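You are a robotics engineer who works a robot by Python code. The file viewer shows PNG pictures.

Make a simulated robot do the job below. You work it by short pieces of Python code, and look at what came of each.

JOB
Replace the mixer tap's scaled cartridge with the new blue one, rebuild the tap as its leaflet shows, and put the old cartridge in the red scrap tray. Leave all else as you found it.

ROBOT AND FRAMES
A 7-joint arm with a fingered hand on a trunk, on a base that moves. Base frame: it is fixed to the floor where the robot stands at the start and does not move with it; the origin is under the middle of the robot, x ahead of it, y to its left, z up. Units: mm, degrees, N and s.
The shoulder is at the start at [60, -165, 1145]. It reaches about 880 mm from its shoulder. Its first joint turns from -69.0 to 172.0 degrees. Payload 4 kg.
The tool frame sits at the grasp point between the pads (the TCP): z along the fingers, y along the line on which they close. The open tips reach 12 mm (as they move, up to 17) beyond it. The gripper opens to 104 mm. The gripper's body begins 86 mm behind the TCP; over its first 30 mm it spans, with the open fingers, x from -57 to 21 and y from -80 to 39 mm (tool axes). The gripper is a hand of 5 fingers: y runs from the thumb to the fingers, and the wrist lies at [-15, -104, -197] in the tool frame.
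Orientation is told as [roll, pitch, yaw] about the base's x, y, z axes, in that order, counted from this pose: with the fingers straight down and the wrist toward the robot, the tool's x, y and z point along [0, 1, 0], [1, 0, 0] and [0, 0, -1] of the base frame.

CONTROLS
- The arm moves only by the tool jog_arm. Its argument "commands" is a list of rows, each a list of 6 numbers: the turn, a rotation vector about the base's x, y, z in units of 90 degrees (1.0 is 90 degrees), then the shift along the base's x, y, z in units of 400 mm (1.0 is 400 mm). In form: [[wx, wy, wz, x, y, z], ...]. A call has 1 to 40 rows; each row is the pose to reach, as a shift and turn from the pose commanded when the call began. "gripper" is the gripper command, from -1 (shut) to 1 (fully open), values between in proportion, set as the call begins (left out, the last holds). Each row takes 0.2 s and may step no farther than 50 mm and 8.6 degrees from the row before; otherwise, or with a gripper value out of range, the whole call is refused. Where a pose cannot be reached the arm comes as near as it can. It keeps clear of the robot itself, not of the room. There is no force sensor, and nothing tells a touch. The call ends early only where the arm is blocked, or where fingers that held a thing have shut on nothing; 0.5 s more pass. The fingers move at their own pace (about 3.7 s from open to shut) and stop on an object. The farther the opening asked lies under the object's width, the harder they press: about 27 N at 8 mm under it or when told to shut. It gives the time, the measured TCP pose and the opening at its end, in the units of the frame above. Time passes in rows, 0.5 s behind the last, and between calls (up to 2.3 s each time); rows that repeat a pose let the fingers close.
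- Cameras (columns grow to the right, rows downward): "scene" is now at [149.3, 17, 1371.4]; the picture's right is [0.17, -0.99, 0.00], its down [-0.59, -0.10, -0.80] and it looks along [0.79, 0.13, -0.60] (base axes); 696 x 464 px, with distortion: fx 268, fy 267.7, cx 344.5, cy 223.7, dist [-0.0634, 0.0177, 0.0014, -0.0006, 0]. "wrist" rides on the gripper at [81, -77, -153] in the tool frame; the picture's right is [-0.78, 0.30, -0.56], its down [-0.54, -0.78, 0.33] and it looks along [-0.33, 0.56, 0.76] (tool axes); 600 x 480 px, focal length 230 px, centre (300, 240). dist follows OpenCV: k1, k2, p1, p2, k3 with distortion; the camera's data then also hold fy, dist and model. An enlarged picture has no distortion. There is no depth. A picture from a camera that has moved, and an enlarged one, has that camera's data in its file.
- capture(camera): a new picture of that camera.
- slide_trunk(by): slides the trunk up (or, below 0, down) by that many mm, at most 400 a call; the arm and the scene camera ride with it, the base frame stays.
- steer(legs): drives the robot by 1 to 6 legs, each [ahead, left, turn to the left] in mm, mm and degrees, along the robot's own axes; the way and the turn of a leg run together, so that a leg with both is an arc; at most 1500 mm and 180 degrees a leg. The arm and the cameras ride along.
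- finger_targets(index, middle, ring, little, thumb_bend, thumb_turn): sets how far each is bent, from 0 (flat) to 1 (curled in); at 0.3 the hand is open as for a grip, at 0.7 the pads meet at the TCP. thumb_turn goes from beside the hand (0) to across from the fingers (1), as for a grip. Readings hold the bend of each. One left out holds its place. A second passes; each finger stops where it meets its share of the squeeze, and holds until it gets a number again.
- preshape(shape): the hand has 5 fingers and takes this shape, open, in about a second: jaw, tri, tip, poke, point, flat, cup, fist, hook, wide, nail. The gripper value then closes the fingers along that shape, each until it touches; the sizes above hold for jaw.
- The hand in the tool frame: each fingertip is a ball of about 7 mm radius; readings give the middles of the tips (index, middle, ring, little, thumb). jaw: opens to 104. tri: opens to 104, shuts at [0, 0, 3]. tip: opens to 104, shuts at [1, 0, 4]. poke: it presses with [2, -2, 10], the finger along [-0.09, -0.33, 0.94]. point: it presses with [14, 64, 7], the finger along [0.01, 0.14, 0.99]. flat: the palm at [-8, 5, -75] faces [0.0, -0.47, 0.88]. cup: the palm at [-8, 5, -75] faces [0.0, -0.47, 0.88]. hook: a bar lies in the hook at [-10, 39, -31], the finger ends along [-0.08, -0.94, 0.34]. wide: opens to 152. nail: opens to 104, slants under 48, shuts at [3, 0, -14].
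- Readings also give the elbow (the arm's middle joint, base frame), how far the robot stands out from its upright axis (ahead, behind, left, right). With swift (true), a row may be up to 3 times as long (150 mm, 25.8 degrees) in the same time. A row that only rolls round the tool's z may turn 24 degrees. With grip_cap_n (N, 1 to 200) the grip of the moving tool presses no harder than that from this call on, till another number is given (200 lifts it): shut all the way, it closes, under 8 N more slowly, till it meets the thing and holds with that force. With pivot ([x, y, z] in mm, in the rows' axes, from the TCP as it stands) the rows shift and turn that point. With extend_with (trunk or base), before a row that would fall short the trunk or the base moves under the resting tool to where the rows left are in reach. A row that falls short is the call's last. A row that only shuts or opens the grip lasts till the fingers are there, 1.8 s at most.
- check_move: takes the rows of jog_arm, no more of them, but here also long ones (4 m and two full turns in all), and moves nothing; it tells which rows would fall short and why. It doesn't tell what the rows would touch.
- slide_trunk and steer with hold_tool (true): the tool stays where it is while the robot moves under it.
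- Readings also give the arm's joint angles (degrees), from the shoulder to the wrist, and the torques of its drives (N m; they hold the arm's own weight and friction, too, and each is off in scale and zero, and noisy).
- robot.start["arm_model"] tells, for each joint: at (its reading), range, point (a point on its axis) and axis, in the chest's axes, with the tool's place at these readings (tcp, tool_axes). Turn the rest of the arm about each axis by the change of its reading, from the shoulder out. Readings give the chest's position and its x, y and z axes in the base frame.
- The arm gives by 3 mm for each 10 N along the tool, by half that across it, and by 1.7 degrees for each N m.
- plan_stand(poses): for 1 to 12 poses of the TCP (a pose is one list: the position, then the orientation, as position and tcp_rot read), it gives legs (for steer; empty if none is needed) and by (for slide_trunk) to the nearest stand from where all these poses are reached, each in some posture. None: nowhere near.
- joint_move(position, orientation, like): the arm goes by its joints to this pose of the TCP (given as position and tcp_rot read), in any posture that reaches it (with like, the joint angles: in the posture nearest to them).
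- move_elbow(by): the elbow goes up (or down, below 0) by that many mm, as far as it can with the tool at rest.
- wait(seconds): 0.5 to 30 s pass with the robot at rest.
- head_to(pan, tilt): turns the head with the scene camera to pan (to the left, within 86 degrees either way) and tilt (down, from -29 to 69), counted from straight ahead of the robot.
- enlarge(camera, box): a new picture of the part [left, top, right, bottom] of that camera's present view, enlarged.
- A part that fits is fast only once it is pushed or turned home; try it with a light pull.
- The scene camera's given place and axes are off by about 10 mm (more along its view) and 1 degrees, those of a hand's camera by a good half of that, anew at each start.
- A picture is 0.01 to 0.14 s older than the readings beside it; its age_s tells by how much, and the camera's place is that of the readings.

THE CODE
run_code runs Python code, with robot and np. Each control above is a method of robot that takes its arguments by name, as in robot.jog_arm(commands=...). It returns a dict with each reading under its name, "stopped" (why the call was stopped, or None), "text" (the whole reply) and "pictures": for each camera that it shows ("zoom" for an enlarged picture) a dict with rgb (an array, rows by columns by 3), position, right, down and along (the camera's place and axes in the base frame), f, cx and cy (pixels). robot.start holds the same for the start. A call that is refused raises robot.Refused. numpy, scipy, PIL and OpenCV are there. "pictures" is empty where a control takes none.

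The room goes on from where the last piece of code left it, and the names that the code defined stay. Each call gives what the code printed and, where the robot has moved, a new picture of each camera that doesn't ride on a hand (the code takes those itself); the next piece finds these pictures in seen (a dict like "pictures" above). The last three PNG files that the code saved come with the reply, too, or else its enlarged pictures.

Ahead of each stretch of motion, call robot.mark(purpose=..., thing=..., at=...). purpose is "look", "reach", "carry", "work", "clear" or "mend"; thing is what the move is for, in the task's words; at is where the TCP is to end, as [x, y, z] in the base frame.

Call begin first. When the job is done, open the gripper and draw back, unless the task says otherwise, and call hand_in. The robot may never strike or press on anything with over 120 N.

Request:
begin()

```text
The code runs in /workdir/runs/start0.
time_s: 0.0
position: [188.6, 249.8, 1150.6]
tcp_rot: [0.1, 0.1, 0.0]
width: 103.7
shape: jaw
bend: [0.3, 0.3, 0.3, 0.3, 0.3, 0.97]
fingertips: [[6.0, 57.7, 2.7], [-12.1, 58.7, 3.8], [-28.3, 59.4, -0.3], [-43.2, 57.6, -19.4], [-0.5, -59.4, 2.3]]
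joint angles: [137.0, -20.9, -68.8, 101.4, -76.9, 105.1, -54.2]
joint torques: [6.73, 8.36, 5.51, -3.8, -0.66, 0.45, 0.03]
elbow: [268.6, -28.3, 1378.3]
trunk travel left (down, up): [-640.0, 270.0]
robot x, y, heading: [1.3, -1.0, -0.1]
stands out: [350.0, 240.0, 287.0, 240.0]
chest position: [2.0, 1.1, 1144.9]
chest axes: [[1.0, 0.0, -0.0012], [0.0, 1.0, -0.0003], [0.0012, 0.0003, 1.0]]
head pan, tilt: [9.6, 36.9]
at 0 s; pictures: scene
```

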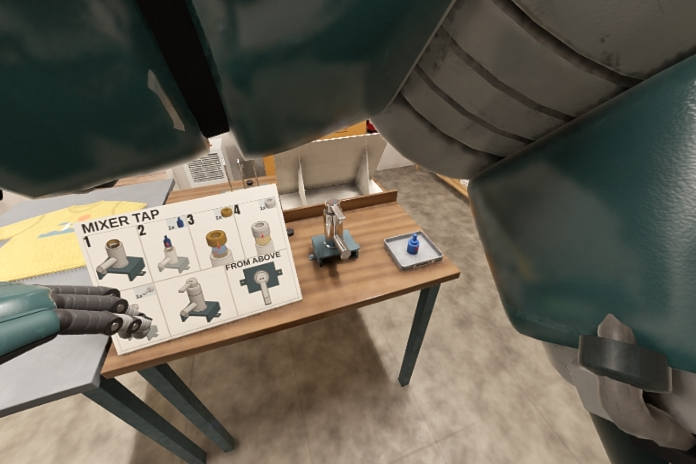

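```python
from PIL import Image
import cv2
print(robot.start.keys())
print(robot.start['arm_model'])
def sv(p,name):
    Image.fromarray(p['rgb']).save(name)
z=robot.enlarge(camera='scene',box=[70,175,310,360]); p=z['pictures']['zoom']; sv(p,'a.png'); print({k:v for k,v in p.items() if k!='rgb'},p['rgb'].shape)
z=robot.enlarge(camera='scene',box=[280,180,460,300]); sv(z['pictures']['zoom'],'b.png')
z=robot.capture(camera='wrist'); sv(z['pictures']['wrist'],'c.png'); print(z['text'])
```

```text
dict_keys(['stopped', 'text', 'time_s', 'position', 'tcp_rot', 'width', 'shape', 'bend', 'fingertips', 'joint angles', 'joint torques', 'elbow', 'trunk travel left (down, up)', 'robot x, y, heading', 'stands out', 'chest position', 'chest axes', 'head pan, tilt', 'pictures', 'arm_model'])
{'at': [137.04, -20.92, -68.78, 101.41, -76.9, 105.08, -54.19], 'range': [[-66.0, 170.0], [-23.0, 147.0], [-147.0, 147.0], [2.0, 144.0], [-164.0, 164.0], [-115.0, 115.0], [-172.0, 172.0]], 'point': [[58.6, -95.4, -0.1], [58.6, -165.4, -0.1], [123.4, -129.0, 69.7], [264.9, -26.7, 232.7], [213.2, 63.9, 232.6], [80.9, 234.3, 203.7], [114.1, 234.3, 159.8]], 'axis': [[0.0, -1.0, -0.0003], [0.7327, 0.0002, -0.6805], [0.6357, 0.3568, 0.6845], [-0.5951, -0.3384, 0.729], [-0.6078, 0.783, -0.1327], [-0.647, -0.5851, -0.4889], [0.6027, 0.0003, -0.798]], 'slides': [False, False, False, False, False, False, False], 'tcp': [185.6, 249.4, 6.6], 'tool_axes': [[-0.0003, 1.0, 0.0002], [1.0, 0.0003, 0.0011], [0.0011, 0.0002, -1.0]]}
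{'position': array([ 149.3,   17. , 1371.4]), 'right': array([ 1.668e-01, -9.860e-01,  1.000e-04]), 'down': array([-0.5936, -0.1005, -0.7984]), 'along': array([ 0.7873,  0.1331, -0.6021]), 'f': 631.7, 'cx': 729.5, 'cy': 121.9, 'age_s': 0.042} (460, 696, 3)
taken
at 0 s; pictures: a.png, b.png, c.png
```

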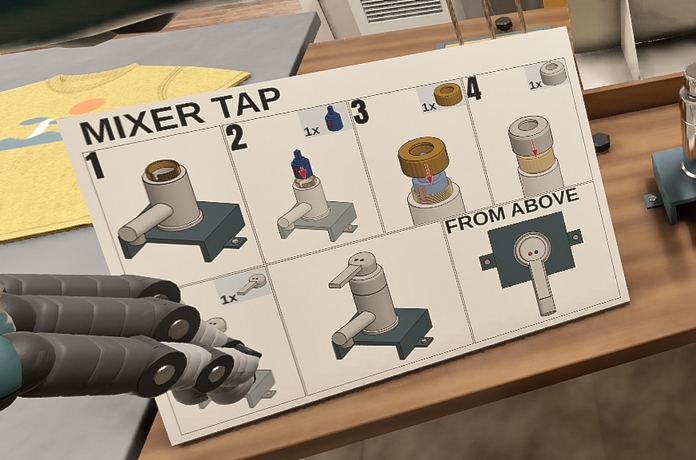

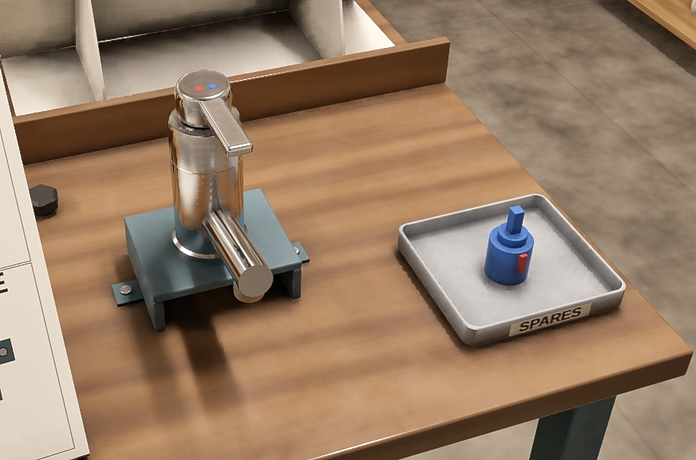

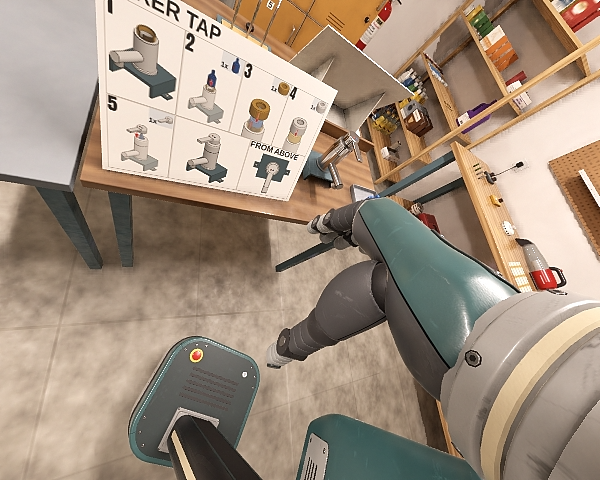

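```python
def zoom(cam,box,name=None):
    z=robot.enlarge(camera=cam,box=[int(b) for b in box]); p=z['pictures']['zoom']
    if name: sv(p,name)
    return p
zoom('scene',[80,210,200,290],'a.png')
zoom('scene',[180,190,300,270],'b.png')
zoom('wrist',[95,85,245,205],'c.png')
```

```text
at 0 s; pictures: a.png, b.png, c.png
```

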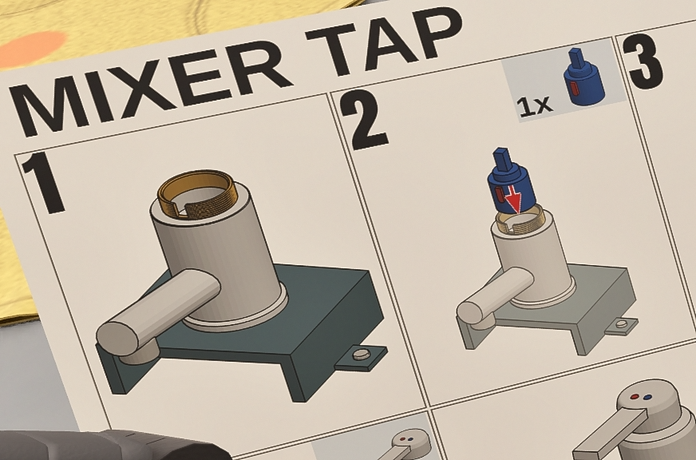

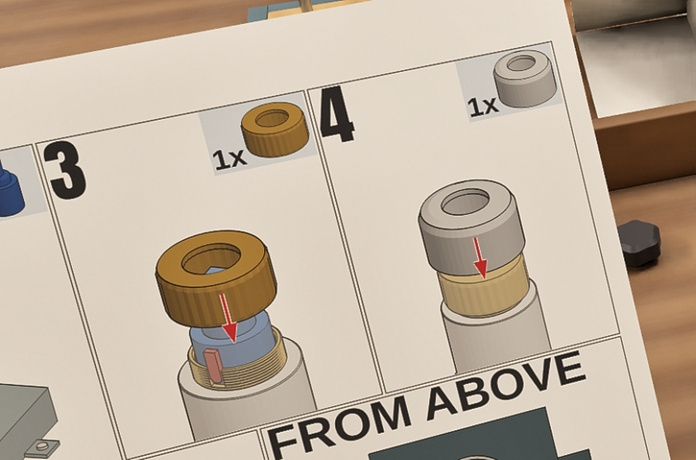

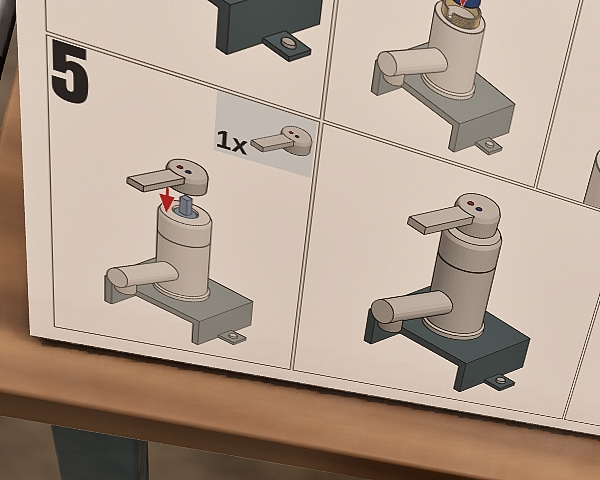

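```python
zoom('scene',[170,110,410,270],'a.png')
zoom('wrist',[250,80,450,240],'b.png')
zoom('scene',[290,190,406,267],'c.png')
```

```text
at 0 s; pictures: a.png, b.png, c.png
```

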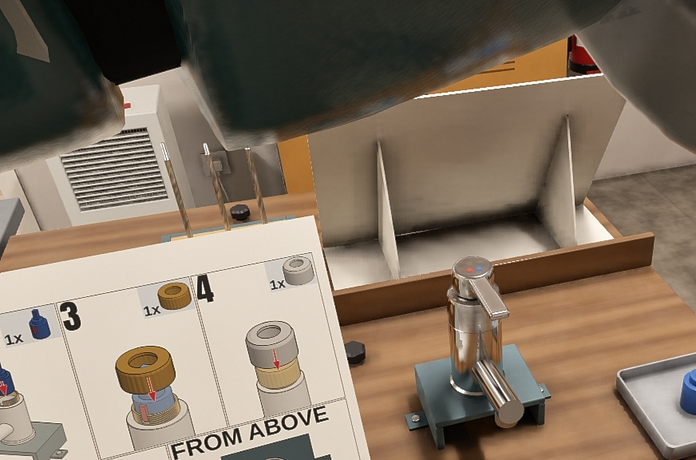

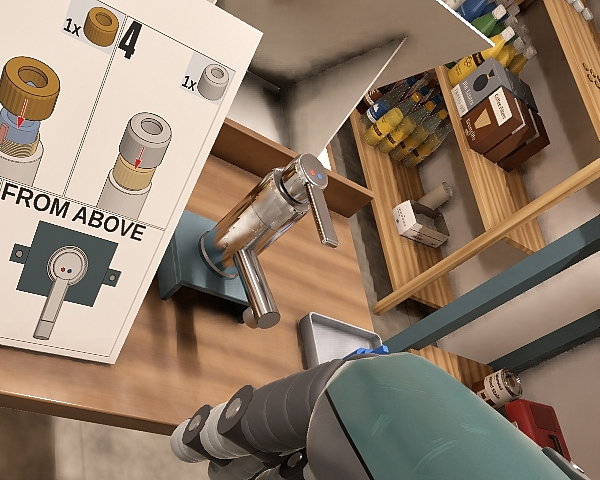

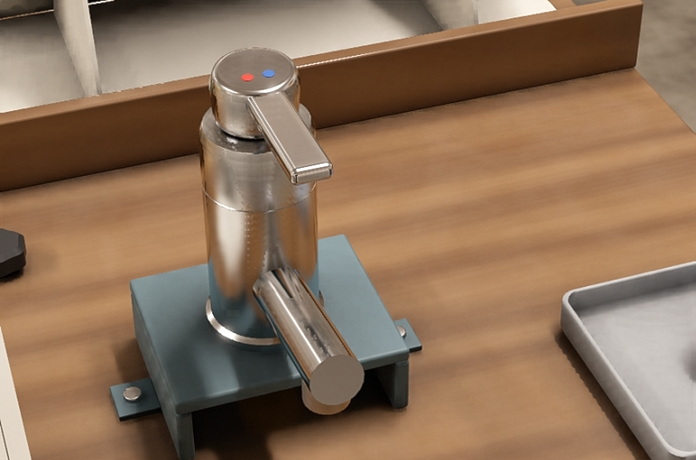

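```python
def ray(p,u,v):
    if 'dist' in p and p['dist'] is not None:
        K=np.array([[p['f'],0,p['cx']],[0,p.get('fy',p['f']),p['cy']],[0,0,1]])
        x,y=cv2.undistortPoints(np.array([[[u,v]]],float),K,np.array(p['dist'],float))[0,0]
    else:
        x=(u-p['cx'])/p['f']; y=(v-p['cy'])/p['f']
    d=np.array(p['along'])+x*np.array(p['right'])+y*np.array(p['down'])
    return np.array(p['position'],float), d/np.linalg.norm(d)
def onz(p,u,v,z):
    o,d=ray(p,u,v); return o+d*(z-o[2])/d[2]
def proj(p,X):
    X=np.atleast_2d(np.array(X,float))-np.array(p['position'])
    x=X@np.array(p['right']);y=X@np.array(p['down']);z=X@np.array(p['along'])
    if 'dist' in p and p['dist'] is not None:
        K=np.array([[p['f'],0,p['cx']],[0,p.get('fy',p['f']),p['cy']],[0,0,1]])
        return cv2.projectPoints(np.c_[x,y,z],np.zeros(3),np.zeros(3),K,np.array(p['dist'],float))[0][:,0]
    return np.c_[p['cx']+p['f']*x/z,p['cy']+p['f']*y/z]
def tri(rays):
    A=np.zeros((3,3));b=np.zeros(3)
    for o,d in rays:
        M=np.eye(3)-np.outer(d,d);A+=M;b+=M@o
    X=np.linalg.solve(A,b)
    return X,[round(float(np.linalg.norm(np.cross(X-o,d))),1) for o,d in rays]
np.set_printoptions(precision=2,suppress=True,linewidth=150)
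s0=zoom('scene',[280,180,460,300]); w0=zoom('wrist',[250,80,450,240])
print('red dot',tri([ray(s0,198,89),ray(w0,311,176)]))
print('spout end',tri([ray(s0,255,281),ray(w0,268,320)]))
print('tray back left corner',tri([ray(s0,400,227),ray(w0,308,313)]))
print('rail top end',tri([ray(s0,449,39),ray(w0,375,195)]))
print('lever tip',tri([ray(s0,240,150),ray(w0,330,244)]))
print('stand front left foot',tri([ray(s0,158,331),ray(w0,161,299)]))
sc0=robot.start['pictures']['scene']; print({k:v for k,v in sc0.items() if k!='rgb'})
wc0=robot.capture(camera='wrist')['pictures']['wrist']
print('leaflet br',tri([ray(sc0,302,299),ray(wc0,287,202)]))
print('leaflet bl',tri([ray(sc0,119,355),ray(wc0,103,169)]))
print('leaflet tr',tri([ray(sc0,275,183),ray(wc0,338,90)]))
print('table fl',tri([ray(sc0,102,374),ray(wc0,81,181)]))
```

```text
red dot (array([730.07, 151.37, 992.33]), [1.0, 1.0])
spout end (array([644.07,  96.96, 901.2 ]), [3.2, 3.2])
tray back left corner (array([808.36,   0.68, 824.71]), [3.0, 3.0])
rail top end (array([1069.57,  -32.29,  862.3 ]), [4.7, 4.7])
lever tip (array([667.88, 110.85, 990.51]), [2.0, 2.0])
stand front left foot (array([674.73, 176.98, 808.61]), [3.9, 3.9])
{'position': array([ 149.3,   17. , 1371.4]), 'right': array([ 0.17, -0.99,  0.  ]), 'down': array([-0.59, -0.1 , -0.8 ]), 'along': array([ 0.79,  0.13, -0.6 ]), 'f': 268.0, 'cx': 344.5, 'cy': 223.7, 'fy': 267.7, 'dist': array([-0.06,  0.02,  0.  , -0.  ,  0.  ]), 'model': 'radial', 'age_s': 0.042}
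leaflet br (array([554.18, 195.54, 810.78]), [2.8, 2.8])
leaflet bl (array([339.02, 540.62, 817.64]), [5.2, 5.2])
leaflet tr (array([ 674.27,  272.26, 1072.17]), [2.4, 2.4])
table fl (array([301.11, 550.9 , 808.99]), [5.3, 5.3])
at 0 s; pictures: 011_zoom.png, 012_zoom.png
```

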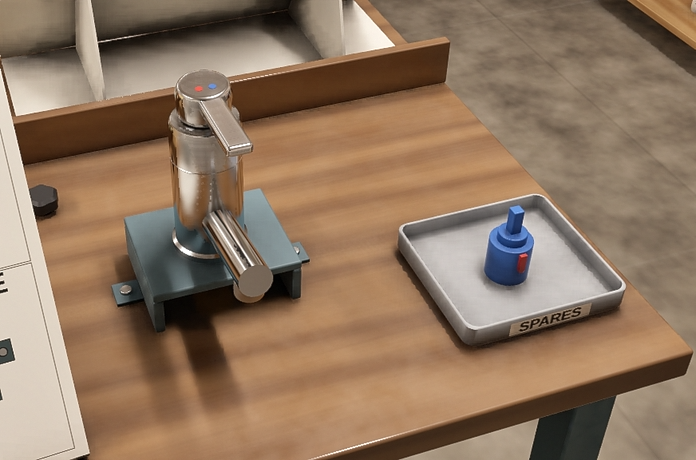

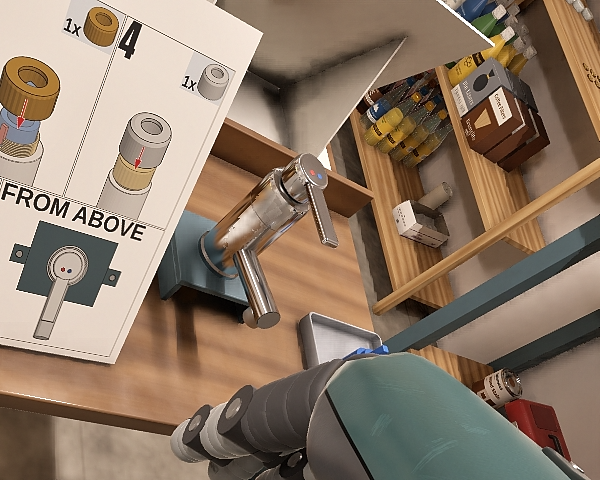

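```python
for n,(u,v) in dict(fl=(102,374),fr=(459,271),br=(397,201),trayFL=(402,270),trayFR=(442,260),cart=(413,252),black=(291,233),leafbr=(302,299),leafbl=(119,355),mid=(300,319)).items():
    print(n,onz(sc0,u,v,810))
for n,(u,v) in dict(legFR=(403,386),legFL=(232,450),leg2=(203,460)).items():
    print(n,onz(sc0,u,v,0))
print(robot.plan_stand(poses=[[730,150,990,0,0,32],[730,150,1080,0,0,32],[780,-80,840,0,0,32]]))
for yaw in [0,32,60,90,120]:
  for pitch in [0,]:
    print(yaw,robot.plan_stand(poses=[[730,150,990,0,pitch,yaw]])['text'])
```

```text
fl [295.66 546.54 810.  ]
fr [ 717.25 -218.06  810.  ]
br [1064.43  -37.84  810.  ]
trayFL [695.15 -56.45 810.  ]
trayFR [ 755.12 -174.69  810.  ]
cart [776.39 -89.96 810.  ]
black [802.88 308.32 810.  ]
leafbr [551.39 194.58 810.  ]
leafbl [336.42 544.16 810.  ]
mid [494.55 182.56 810.  ]
legFR [ 720.32 -170.14    0.  ]
legFL [350.48 517.     0.  ]
leg2 [299.31 616.25   0.  ]
{'stopped': None, 'text': 'legs: [[150.0, 0.0, 0.0]]\nby: 0.0', 'legs': [[150.0, 0.0, 0.0]], 'by': 0.0, 'pictures': {}}
0 legs: [[150.0, 0.0, 0.0]]
by: 0.0
32 legs: [[150.0, 0.0, 0.0]]
by: 0.0
60 legs: [[150.0, 0.0, 0.0]]
by: 0.0
90 legs: [[225.0, 0.0, 0.0]]
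by: 0.0
120 legs: [[225.0, 150.0, 0.0]]
by: 0.0
at 0 s; pictures: scene
```

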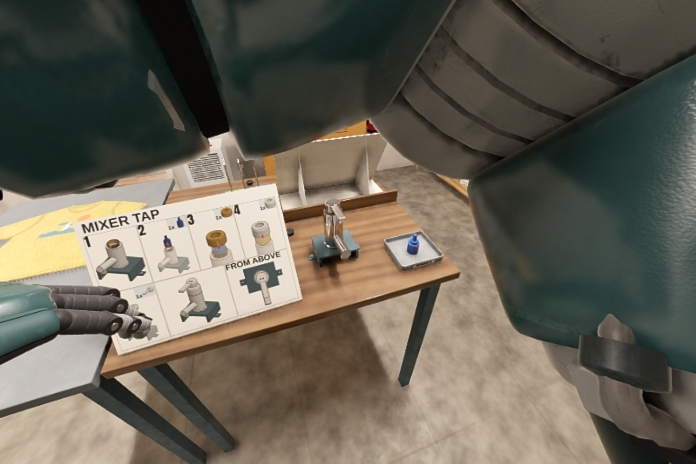

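```python
from scipy.spatial.transform import Rotation as Rot
from scipy.optimize import least_squares
AM=robot.start['arm_model']
q_at=np.array(AM['at']); PT=np.array(AM['point']); AX=np.array(AM['axis']); AX=AX/np.linalg.norm(AX,axis=1)[:,None]; RG=np.array(AM['range'])
R0=np.array([[0,1,0],[1,0,0],[0,0,-1.]]).T
def Rrpy(rpy): return Rot.from_euler('xyz',rpy,degrees=True).as_matrix()@R0
def rod(a,t):
    K=np.array([[0,-a[2],a[1]],[a[2],0,-a[0]],[-a[1],a[0],0]]); return np.eye(3)+np.sin(t)*K+(1-np.cos(t))*K@K
def fk(q):
    R=np.eye(3);t=np.zeros(3);pts=[]
    for i in range(7):
        pts.append(R@PT[i]+t)
        Ri=rod(AX[i],np.radians(q[i]-q_at[i])); ti=PT[i]-Ri@PT[i]
        t=R@ti+t;R=R@Ri
    return R@np.array(AM['tcp'])+t, R@np.array(AM['tool_axes']).T, np.array(pts)
def ik(p,R,q0,w=0.02):
    mid=RG.mean(1);half=(RG[:,1]-RG[:,0])/2
    def f(q):
        pp,RR,pts=fk(q)
        return np.r_[pp-p,200*Rot.from_matrix(RR@R.T).as_rotvec(),3*((q-mid)/half)**4,0.002*(pts[3][2]+340)]
    r=least_squares(f,np.clip(q0,RG[:,0]+1,RG[:,1]-1),bounds=(RG[:,0],RG[:,1]),max_nfev=60)
    return r.x,np.linalg.norm(r.fun[:6]),fk(r.x)[2][3]
import time
t0=time.time()
for (x,y,dz) in [(480,0,100),(480,0,200),(480,-100,150),(520,60,150)]:
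    print('tap at',x,y,'trunk',dz)
    q=np.array([40,30,0,80,0,40,0.])
    for yaw in range(-60,181,30):
        q,e,el=ik(np.array([x,y,950-1145-dz]),Rrpy([0,0,yaw]),q)
        print(yaw,q.round(0),round(e,1),el.round(0))
print(time.time()-t0)
```

```text
tap at 480 0 trunk 100
-60 [  18.  -23.  -26.  103.  123.  115. -121.] 5.8 [ 172.  -25. -289.]
-30 [  16.  -14.  -29.  114.  142.  109. -141.] 0.1 [ 169.  -73. -309.]
0 [  15.   -8.  -24.  120.  164.  102. -163.] 0.1 [ 164. -110. -319.]
30 [  13.   -4.  -32.  122.  164.   97. -172.] 69.7 [ 153. -133. -326.]
60 [  13.   13.  -48.  127.  164.   83. -172.] 144.2 [ 146. -227. -323.]
90 [ 78.  41. -91. 101. 101. -52. -38.] 0.2 [ 323. -372.  -57.]
120 [ 69.  32. -76.  88. 106. -78. -70.] 0.0 [ 339. -329. -103.]
150 [ 79.  24. -89.  76. 118. -89. -99.] 0.0 [ 373. -283.  -61.]
180 [  87.   14. -103.   70.  122.  -98. -126.] 0.0 [ 392. -231.  -23.]
tap at 480 0 trunk 200
-60 [  13.  -16.  -28.   95.  133.  108. -106.] 0.1 [ 151.  -61. -311.]
-30 [   9.   -9.  -30.  106.  145.   95. -130.] 0.1 [ 126. -104. -328.]
0 [   6.   -4.  -24.  112.  164.   84. -160.] 0.2 [ 110. -131. -335.]
30 [   4.   -0.  -31.  113.  164.   79. -172.] 62.5 [ 102. -153. -338.]
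60 [   7.   17.  -48.  116.  164.   65. -172.] 129.6 [ 110. -253. -325.]
90 [ 62.  37. -85.  93.  92. -50. -45.] 0.1 [ 308. -356. -132.]
120 [ 58.  29. -75.  80.  99. -74. -78.] 0.0 [ 323. -311. -158.]
150 [  68.   20.  -89.   68.  109.  -86. -106.] 0.0 [ 362. -263. -120.]
180 [  75.   11. -101.   61.  112.  -95. -131.] 0.0 [ 384. -211.  -91.]
tap at 480 -100 trunk 150
-60 [  13.  -14.  -16.  110.  131.  108. -125.] 0.1 [ 149.  -78. -317.]
-30 [   8.   -6.  -16.  119.  151.   99. -146.] 0.1 [ 128. -127. -331.]
0 [   6.   -5.  -11.  122.  164.   92. -172.] 21.0 [ 112. -129. -335.]
30 [   3.    8.  -27.  125.  164.   84. -172.] 94.9 [  97. -204. -336.]
60 [ 65.  57. -85. 110.  77. -43.  -9.] 0.2 [ 241. -441.  -84.]
90 [ 49.  48. -59.  98.  93. -68. -53.] 0.0 [ 247. -407. -149.]
120 [ 63.  43. -75.  86. 108. -79. -83.] 0.0 [ 296. -382. -114.]
150 [  75.   35.  -92.   77.  115.  -89. -110.] 0.0 [ 340. -342.  -76.]
180 [  83.   26. -105.   74.  116.  -97. -134.] 0.0 [ 369. -299.  -44.]
tap at 520 60 trunk 150
-60 [  27.  -21.  -32.   82.  137.  114. -102.] 0.1 [ 217.  -33. -271.]
-30 [  22.  -14.  -34.   96.  146.  102. -127.] 0.1 [ 194.  -70. -298.]
0 [  19.   -9.  -30.  104.  164.   92. -153.] 0.1 [ 184. -105. -311.]
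30 [  15.  -10.  -31.  105.  164.   85. -172.] 55.7 [ 164.  -98. -317.]
60 [  16.    4.  -47.  109.  164.   75. -172.] 132.9 [ 165. -175. -324.]
90 [ 78.  27. -98.  85. 105. -45. -43.] 0.2 [ 363. -303.  -66.]
120 [ 66.  18. -76.  70. 102. -77. -76.] 0.0 [ 362. -252. -129.]
150 [  74.    8.  -88.   53.  114.  -91. -107.] 0.0 [ 386. -193.  -91.]
180 [  79.   -3. -100.   41.  116. -102. -136.] 0.1 [ 391. -129.  -67.]
1.142885684967041
at 0 s; pictures: none, as the robot has not moved
```

```python
for (x,y,dz) in [(480,0,100),(480,0,200),(480,-100,150),(520,60,150),(450,60,150)]:
    print('tap at',x,y,'trunk',dz)
    q=np.array([30,20,-30,100,-40,-80,50.])
    for yaw in range(-60,181,30):
        q,e,el=ik(np.array([x,y,950-1145-dz]),Rrpy([0,0,yaw]),q)
        print(yaw,q.round(0),round(e,1),el.round(0))
# base outline
for uv in [(192,336),(245,352),(259,375),(222,465),(130,432),(135,455),(165,355)]:
    print(onz(wc0,*uv,250), onz(wc0,*uv,150))
```

```text
tap at 480 0 trunk 100
-60 [  18.  -23.  -26.  103.  -57. -115.   59.] 5.8 [ 172.  -25. -289.]
-30 [  17.  -13.  -30.  114.  -37. -110.   41.] 0.1 [ 173.  -81. -310.]
0 [  40.   23.  -54.  120.   16. -102.   59.] 0.2 [ 272. -285. -237.]
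30 [ 61.  40. -75. 120.  42. -71.  48.] 0.0 [ 299. -369. -129.]
60 [ 54.  40. -63. 113.  63. -64.   4.] 0.0 [ 283. -372. -151.]
90 [ 59.  38. -66. 101.  88. -67. -36.] 0.0 [ 304. -359. -136.]
120 [ 69.  32. -76.  88. 106. -78. -70.] 0.0 [ 339. -329. -103.]
150 [ 79.  24. -89.  76. 118. -89. -99.] 0.0 [ 373. -283.  -61.]
180 [  87.   14. -103.   70.  122.  -98. -126.] 0.0 [ 392. -231.  -23.]
tap at 480 0 trunk 200
-60 [  15.  -14.  -30.   95.  -45. -110.   75.] 0.1 [ 159.  -73. -312.]
-30 [ 12.  -4. -34. 106. -30. -99.  55.] 0.0 [ 145. -133. -328.]
0 [ 20.  16. -44. 112.  -1. -88.  47.] 0.0 [ 183. -247. -306.]
30 [ 35.  34. -60. 112.  27. -68.  35.] 0.0 [ 236. -340. -233.]
60 [ 38.  36. -58. 105.  54. -59.  -6.] 0.0 [ 243. -350. -219.]
90 [ 47.  34. -63.  93.  81. -63. -45.] 0.0 [ 278. -341. -193.]
120 [ 58.  29. -75.  80.  99. -74. -78.] 0.0 [ 323. -311. -158.]
150 [  68.   20.  -89.   68.  109.  -86. -106.] 0.0 [ 362. -263. -120.]
180 [  75.   11. -101.   61.  112.  -95. -131.] 0.0 [ 384. -211.  -91.]
tap at 480 -100 trunk 150
-60 [  13.  -13.  -17.  110.  -48. -109.   56.] 0.1 [ 151.  -84. -318.]
-30 [   9.   -3.  -18.  119.  -27. -101.   37.] 0.0 [ 133. -144. -332.]
0 [ 16.  26. -29. 122.  11. -91.  37.] 0.1 [ 162. -306. -293.]
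30 [ 31.  48. -46. 119.  41. -67.  24.] 0.0 [ 193. -407. -199.]
60 [ 37.  50. -49. 110.  69. -61. -16.] 0.0 [ 208. -416. -176.]
90 [ 49.  48. -59.  98.  93. -68. -53.] 0.0 [ 246. -407. -150.]
120 [ 63.  43. -75.  86. 108. -79. -83.] 0.0 [ 296. -382. -114.]
150 [  75.   35.  -92.   77.  115.  -89. -110.] 0.0 [ 340. -342.  -76.]
180 [  83.   26. -105.   74.  116.  -97. -134.] 0.0 [ 369. -299.  -44.]
tap at 520 60 trunk 150
-60 [  28.  -20.  -33.   82.  -42. -115.   79.] 0.1 [ 220.  -37. -271.]
-30 [  27.   -8.  -41.   96.  -24. -107.   61.] 0.1 [ 223. -107. -292.]
0 [ 49.  18. -68. 104.  17. -91.  69.] 0.0 [ 311. -251. -212.]
30 [ 55.  27. -73. 104.  35. -69.  44.] 0.0 [ 317. -301. -176.]
60 [ 51.  27. -64.  98.  57. -62.  -0.] 0.0 [ 307. -305. -187.]
90 [ 57.  25. -67.  85.  83. -65. -41.] 0.0 [ 330. -290. -164.]
120 [ 66.  18. -76.  70. 102. -77. -76.] 0.0 [ 362. -252. -129.]
150 [  74.    8.  -88.   53.  114.  -91. -107.] 0.0 [ 386. -193.  -91.]
180 [  79.   -3. -100.   41.  116. -102. -136.] 0.1 [ 391. -129.  -67.]
tap at 450 60 trunk 150
-60 [  13.  -23.  -35.   97.  -54. -115.   73.] 4.6 [ 146.  -22. -296.]
-30 [  13.  -12.  -40.  108.  -38. -108.   54.] 0.1 [ 147.  -79. -318.]
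0 [  18.    3.  -44.  116.  -12. -100.   41.] 0.0 [ 177. -167. -320.]
30 [ 44.  27. -68. 117.  26. -79.  46.] 0.1 [ 279. -306. -218.]
60 [ 48.  32. -67. 112.  50. -64.  11.] 0.0 [ 286. -330. -193.]
90 [ 53.  30. -68. 101.  77. -64. -30.] 0.0 [ 305. -321. -176.]
120 [ 62.  25. -76.  89.  98. -73. -65.] 0.0 [ 340. -292. -144.]
150 [ 72.  17. -88.  76. 111. -84. -94.] 0.0 [ 373. -245. -103.]
180 [  79.    7. -100.   68.  116.  -94. -121.] 0.0 [ 392. -189.  -67.]
[195.53 156.   250.  ] [203.38 139.44 150.  ]
[217.88 -76.9  250.  ] [ 227.85 -115.56  150.  ]
[ 158.33 -177.65  250.  ] [ 162.65 -225.86  150.  ]
[-140.35 -159.79  250.  ] [-164.36 -206.3   150.  ]
[-114.86  180.81  250.  ] [-136.46  166.6   150.  ]
[-162.69  132.59  250.  ] [-188.83  113.81  150.  ]
[106.23 208.42 250.  ] [105.61 196.83 150.  ]
at 0 s; pictures: none, as the robot has not moved
```

```python
print([onz(wc0,*uv,0) for uv in [(440,430),(420,390),(330,400),(310,290)]])
robot.mark(purpose='reach',thing='mixer tap',at=[338,194,1250])
th=np.radians(29); goal=np.array([730,148])-510*np.array([np.cos(th),np.sin(th)])-20*np.array([-np.sin(th),np.cos(th)])
V=np.array([[np.sin(th),-(1-np.cos(th))],[1-np.cos(th),np.sin(th)]])/th
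v=np.linalg.solve(V,goal); print(goal,v)
r=robot.steer(legs=[[float(v[0]),float(v[1]),29]]); print(r['text'])
r=robot.slide_trunk(by=110)
r=robot.head_to(pan=0,tilt=54); print(r['text'])
```

```text
[array([  286.12, -2001.24,     0.  ]), array([  495.78, -1729.12,     0.  ]), array([ 187.22, -812.59,    0.  ]), array([ 754.41, -448.39,    0.  ])]
[ 293.64 -116.75] [ 257.8  -188.55]
time_s: 2.6
position: [336.3, 194.7, 1150.8]
tcp_rot: [0.0, 0.3, 28.9]
width: 103.7
shape: jaw
bend: [0.3, 0.3, 0.3, 0.3, 0.3, 0.97]
fingertips: [[6.0, 57.7, 2.7], [-12.1, 58.7, 3.8], [-28.3, 59.4, -0.3], [-43.2, 57.6, -19.4], [-0.5, -59.4, 2.3]]
joint angles: [137.0, -20.9, -68.9, 101.3, -76.9, 105.0, -54.3]
joint torques: [7.19, 7.77, 5.87, -3.71, -0.58, 0.49, 0.07]
elbow: [537.6, -6.5, 1376.1]
trunk travel left (down, up): [-640.0, 270.0]
robot x, y, heading: [292.4, -116.3, 29.2]
stands out: [350.0, 240.0, 287.0, 240.0]
chest position: [294.2, -114.5, 1144.6]
chest axes: [[0.875, 0.4841, -0.0015], [-0.4841, 0.875, -0.0002], [0.0012, 0.0009, 1.0]]
head pan, tilt: [9.6, 36.9]
time_s: 5.8
position: [336.1, 194.8, 1260.2]
tcp_rot: [0.0, 0.2, 28.9]
width: 103.7
shape: jaw
bend: [0.3, 0.3, 0.3, 0.3, 0.3, 0.97]
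fingertips: [[6.0, 57.7, 2.7], [-12.1, 58.7, 3.8], [-28.3, 59.4, -0.3], [-43.2, 57.6, -19.4], [-0.5, -59.4, 2.3]]
joint angles: [137.0, -20.9, -68.8, 101.4, -76.9, 105.0, -54.3]
joint torques: [6.59, 8.38, 5.57, -3.81, -0.65, 0.46, 0.02]
elbow: [539.7, -7.7, 1484.8]
trunk travel left (down, up): [-750.0, 160.0]
robot x, y, heading: [292.7, -116.3, 29.2]
stands out: [350.0, 240.0, 287.0, 240.0]
chest position: [294.2, -114.3, 1254.9]
chest axes: [[0.8749, 0.4843, -0.0012], [-0.4843, 0.8749, -0.0003], [0.0009, 0.0009, 1.0]]
head pan, tilt: [0.0, 54.0]
at 6 s; pictures: scene
```

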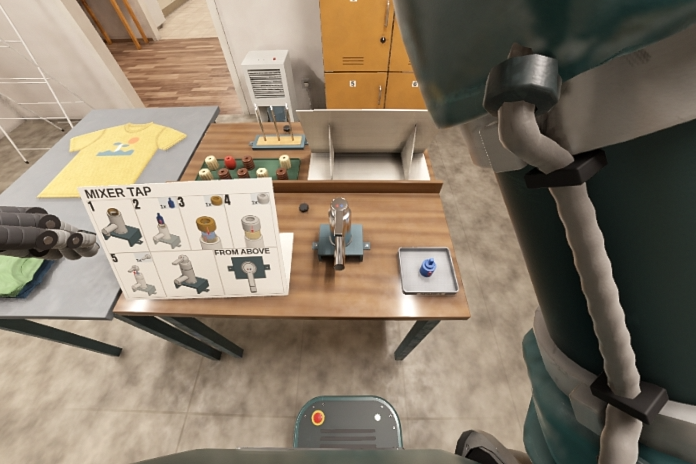

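```python
sc1=seen['scene']
wc1=robot.capture(camera='wrist')['pictures']['wrist']; sv(wc1,'a.png')
s1=zoom('scene',[282,190,402,280],'b.png')
s1b=zoom('scene',[100,100,460,320],'c.png')
print(sc1['position'],wc1['position'])
```

```text
[ 409.3  -50.5 1454.3] [ 231.5  229.3 1414.1]
at 6 s; pictures: a.png, b.png, c.png
```

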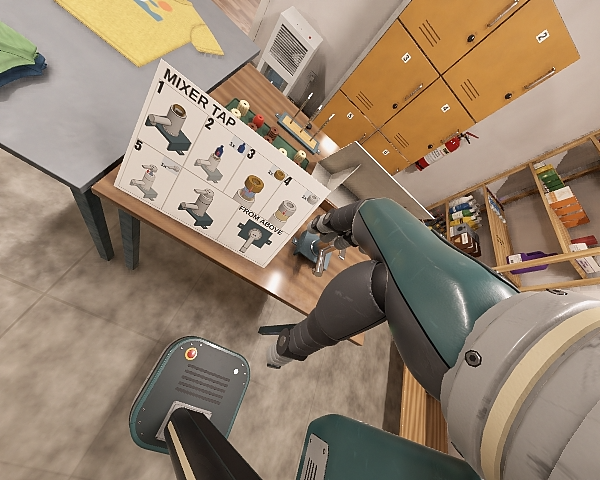

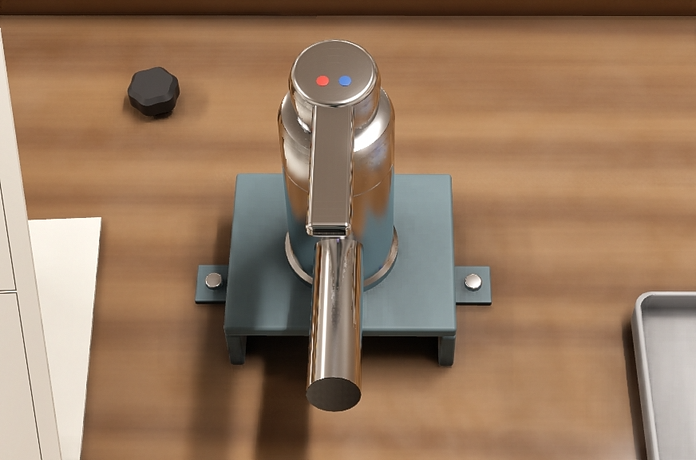

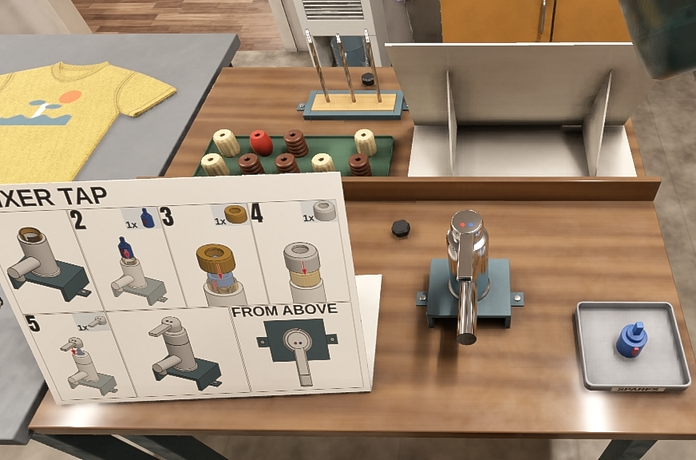

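```python
print('red',tri([ray(s0,198,89),ray(w0,311,176),ray(s1,322,80.5)]))
print('red',tri([ray(s0,198,89),ray(s1,322,80.5)]))
print('screwL',tri([ray(s0,126,289),ray(s1,213,280)]))
HD=29.0
ea=np.array([np.cos(np.radians(HD)),np.sin(np.radians(HD)),0]); el_=np.array([-ea[1],ea[0],0]); ez=np.array([0,0,1.])
O=np.array([730,148,0.])
MT=np.c_[ea,el_,ez]
def B(a,l=None,z=None):
    v=np.array(a,float) if l is None else np.array([a,l,z],float)
    return O+v@MT.T
def T(X): return (np.array(X,float)-O)@MT
print('top centre',T(onz(s1,334,72,992)),'leaf tr',T(onz(sc1,271,177,1072)),'foot',T(onz(sc1,294,233,812)),'rail',T(onz(sc1,340,193,810)),'front',T(onz(sc1,340,317,810)), 'cart',T(onz(sc1,427,271,812)))
cp=np.array(r['chest position']); CA=np.array(r['chest axes'])
qn=np.array(r['joint angles'])
for tgt,yaw in [((0,-40,1170),119)]:
    qg,e,_=ik(CA@(B(tgt)-cp),CA@Rrpy([0,0,yaw]),np.array([59,38,-66,101,88,-67,-36.]))
    print(qg,e)
    for s in np.linspace(0,1,11):
        p,R,pts=fk(qn+(qg-qn)*s)
        print(T(cp+CA.T@p).round(0),(MT.T@CA.T@R[:,2]).round(2),'wrist',T(cp+CA.T@pts[5]).round(0),'elbow',T(cp+CA.T@pts[3]).round(0))
```

```text
red (array([737.01, 151.16, 989.33]), [2.7, 1.5, 1.9])
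red (array([744.68, 154.79, 981.67]), [0.2, 0.2])
screwL (array([717.53, 214.19, 801.16]), [0.3, 0.3])
top centre [ 12.61  -6.63 992.  ] leaf tr [  17.29  130.96 1072.  ] foot [ 54.99 127.62 812.  ] rail [212.58  -3.82 810.  ] front [-184.94   -7.68  810.  ] cart [ -66.05 -236.36  812.  ]
[ 88.54  38.31 -68.62  93.95 110.58 -79.37 -32.72] 0.00966034089581829
[-323.  231. 1261.] [-0. -0. -1.] wrist [-427.  216. 1458.] elbow [-243.  -45. 1487.]
[-387.  244. 1267.] [-0.51  0.15 -0.85] wrist [-377.  199. 1486.] elbow [-215.  -78. 1477.]
[-435.  265. 1332.] [-0.83  0.35 -0.43] wrist [-324.  176. 1505.] elbow [-189. -112. 1462.]
[-427.  287. 1437.] [-0.83  0.55  0.11] wrist [-270.  149. 1515.] elbow [-168. -147. 1443.]
[-347.  297. 1539.] [-0.48  0.67  0.56] wrist [-216.  117. 1516.] elbow [-151. -182. 1419.]
[-209.  283. 1593.] [0.07 0.69 0.72] wrist [-164.   81. 1509.] elbow [-140. -217. 1393.]
[ -57.  242. 1573.] [0.61 0.59 0.53] wrist [-116.   42. 1493.] elbow [-135. -252. 1364.]
[  60.  179. 1483.] [0.9  0.43 0.07] wrist [ -73.   -1. 1470.] elbow [-135. -286. 1335.]
[ 106.  105. 1357.] [ 0.85  0.25 -0.46] wrist [ -36.  -47. 1440.] elbow [-142. -319. 1307.]
[  78.   31. 1241.] [ 0.5   0.11 -0.86] wrist [  -6.  -95. 1405.] elbow [-154. -350. 1280.]
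[  -0.  -40. 1170.] [ 0. -0. -1.] wrist [  15. -144. 1367.] elbow [-172. -380. 1255.]
at 6 s; pictures: none, as the robot has not moved
```

```python
robot.mark(purpose='reach',thing='tap lever',at=[float(x) for x in B(12,-6,985)])
try:
    r=robot.joint_move(position=[float(x) for x in B(12,-15,1160)],orientation=[0,0,119],like=[75,35,-65,95,100,-72,-33]); print(r['text'])
    wc2=robot.capture(camera='wrist')['pictures']['wrist']; sv(wc2,'a.png')
except robot.Refused as e: print(e)
```

```text
time_s: 11.7
position: [747.4, 141.2, 1159.8]
tcp_rot: [0.1, 0.0, 119.1]
width: 103.8
shape: jaw
bend: [0.3, 0.3, 0.3, 0.3, 0.3, 0.97]
fingertips: [[6.0, 57.7, 2.7], [-12.1, 58.7, 3.8], [-28.3, 59.4, -0.3], [-43.2, 57.6, -19.4], [-0.5, -59.4, 2.3]]
joint angles: [84.8, 32.8, -64.5, 91.2, 105.4, -81.1, -31.1]
joint torques: [16.27, -0.63, 7.75, 1.13, 0.38, 0.76, 0.06]
elbow: [765.8, -235.0, 1237.1]
trunk travel left (down, up): [-750.0, 160.0]
robot x, y, heading: [292.7, -116.3, 29.2]
stands out: [590.0, 240.0, 240.0, 415.0]
chest position: [297.9, -115.4, 1256.0]
chest axes: [[0.8749, 0.4843, -0.003], [-0.4843, 0.8749, 0.002], [0.0036, -0.0003, 1.0]]
head pan, tilt: [0.0, 54.0]
at 12 s; pictures: scene, a.png
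```

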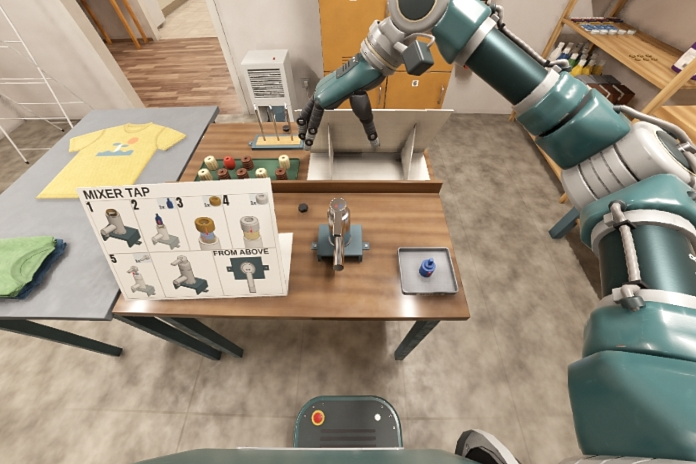

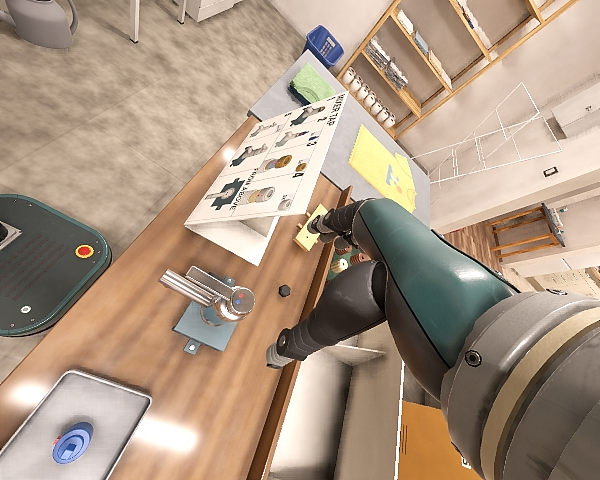

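```python
sc2=seen['scene']; r2=r
w2a=zoom('wrist',[230,120,400,290],'a.png')
w2=zoom('wrist',[150,255,280,359],'b.png')
w2c=zoom('wrist',[10,370,150,480],'c.png')
s2=zoom('scene',[282,190,402,280]); s2h=zoom('scene',[270,60,420,160])
```

```text
at 12 s; pictures: a.png, b.png, c.png
```

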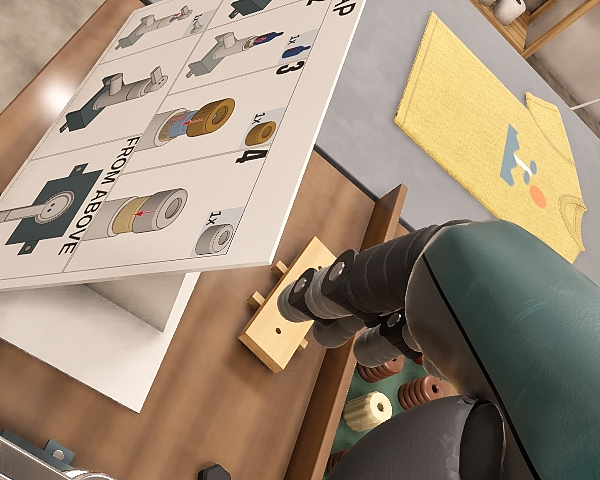

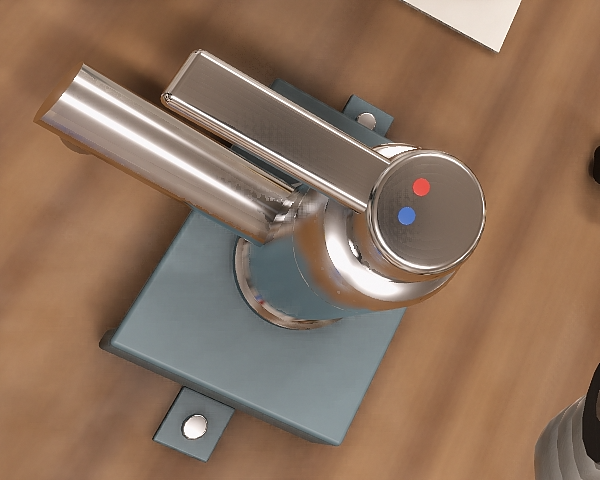

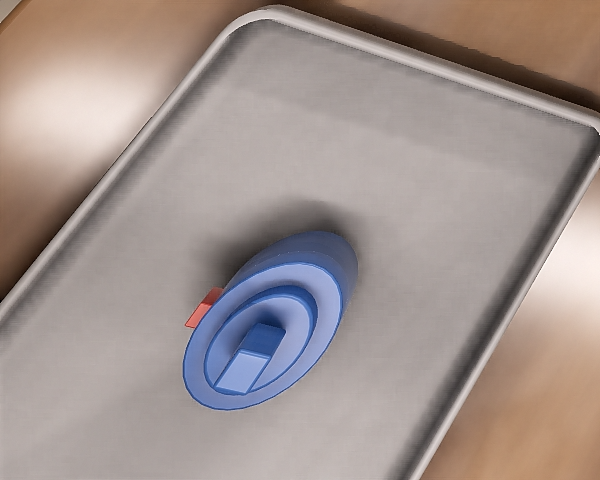

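```python
zoom('wrist',[0,0,330,200],'a.png')
zoom('wrist',[300,0,600,270],'b.png')
im=Image.new('RGB',(1500,960)); im.paste(Image.fromarray(wc0['rgb'][:,225:]).resize((750,960),Image.LANCZOS),(0,0)); im.paste(Image.fromarray(wc1['rgb'][:,225:]).resize((750,960),Image.LANCZOS),(750,0)); im.save('c.png')
```

```text
at 12 s; pictures: a.png, b.png, c.png
```

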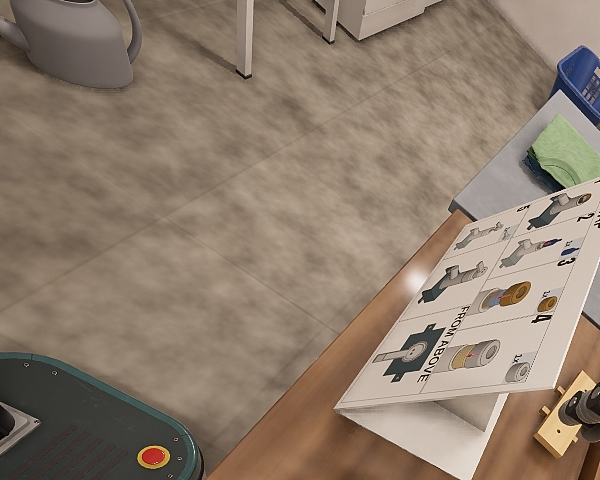

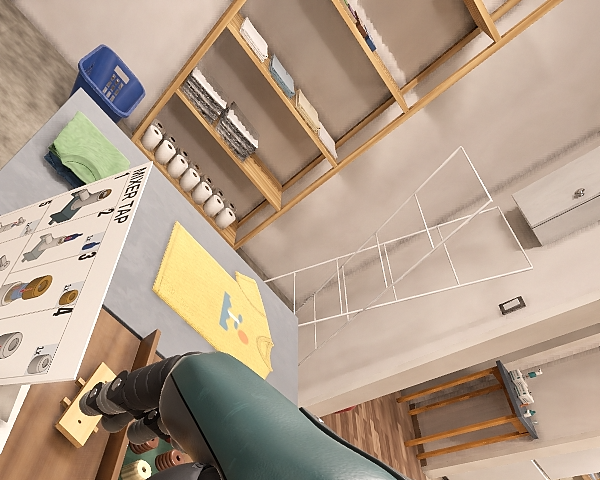

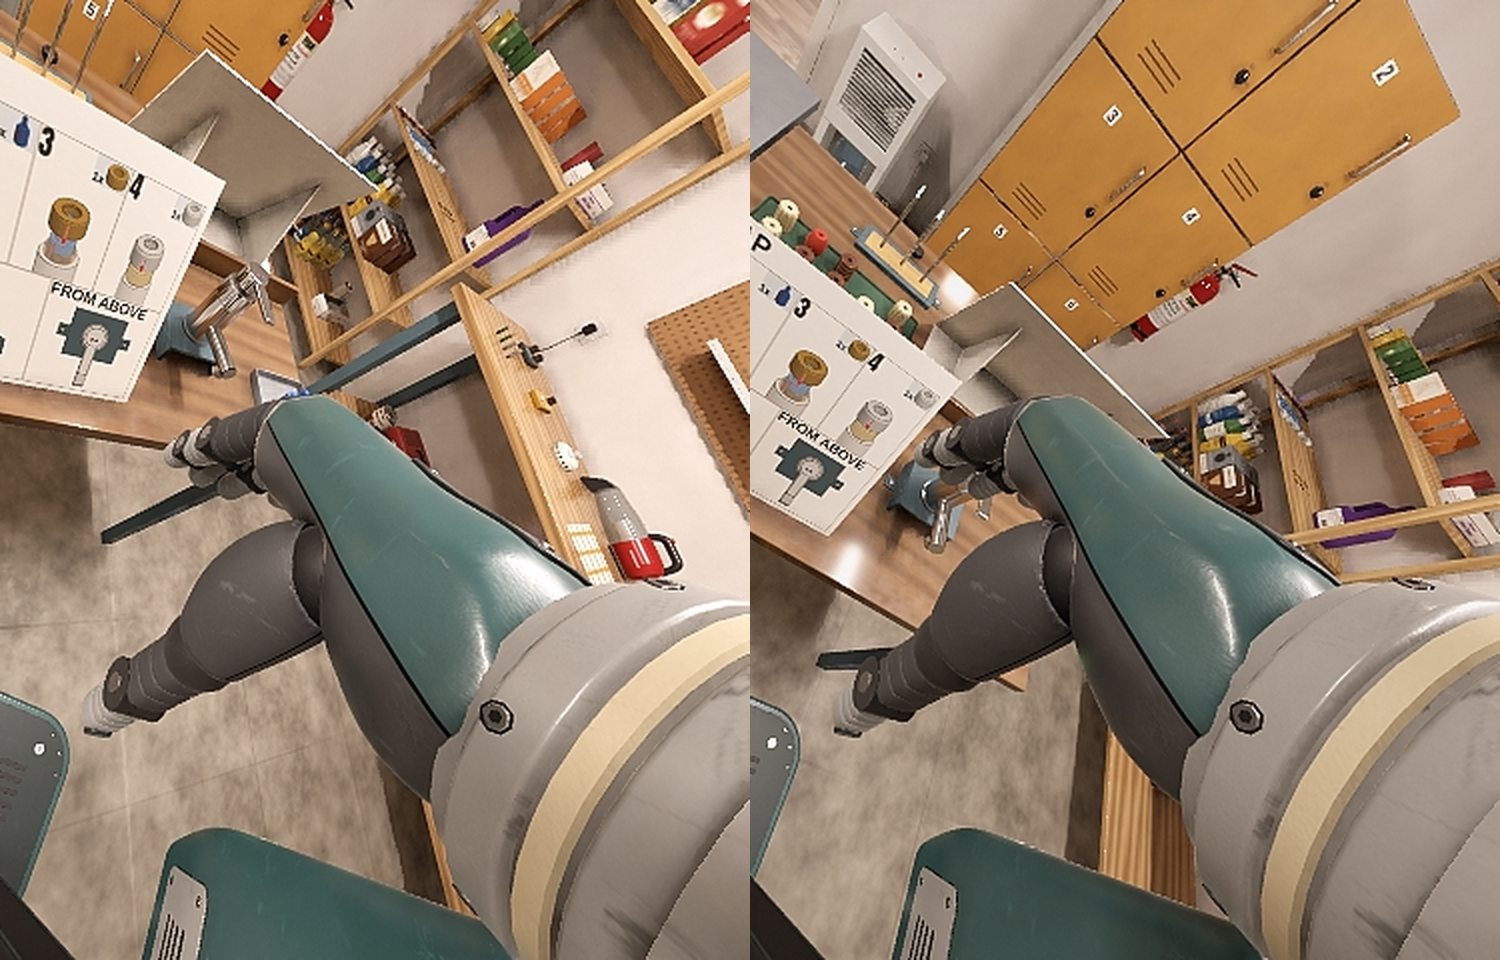

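```python
zoom('wrist',[520,185,595,245],'a.png')
sv(s2,'b.png'); sv(s2h,'c.png')
print({k:v for k,v in w2.items() if k!='rgb'}); print(r2['position'],r2['tcp_rot'])
print(repr(w2['right'].tolist()),w2['position'].tolist())
```

```text
{'position': array([ 714.9,   33.7, 1312.3]), 'right': array([0.54, 0.64, 0.56]), 'down': array([ 0.84, -0.42, -0.34]), 'along': array([ 0.02,  0.65, -0.76]), 'f': 1062.2, 'cx': 692.3, 'cy': -69.2, 'age_s': 0.023}
[747.4, 141.2, 1159.8] [0.1, 0.0, 119.1]
[0.5357, 0.6355, 0.5561] [714.9, 33.7, 1312.3]
at 12 s; pictures: a.png, b.png, c.png
```

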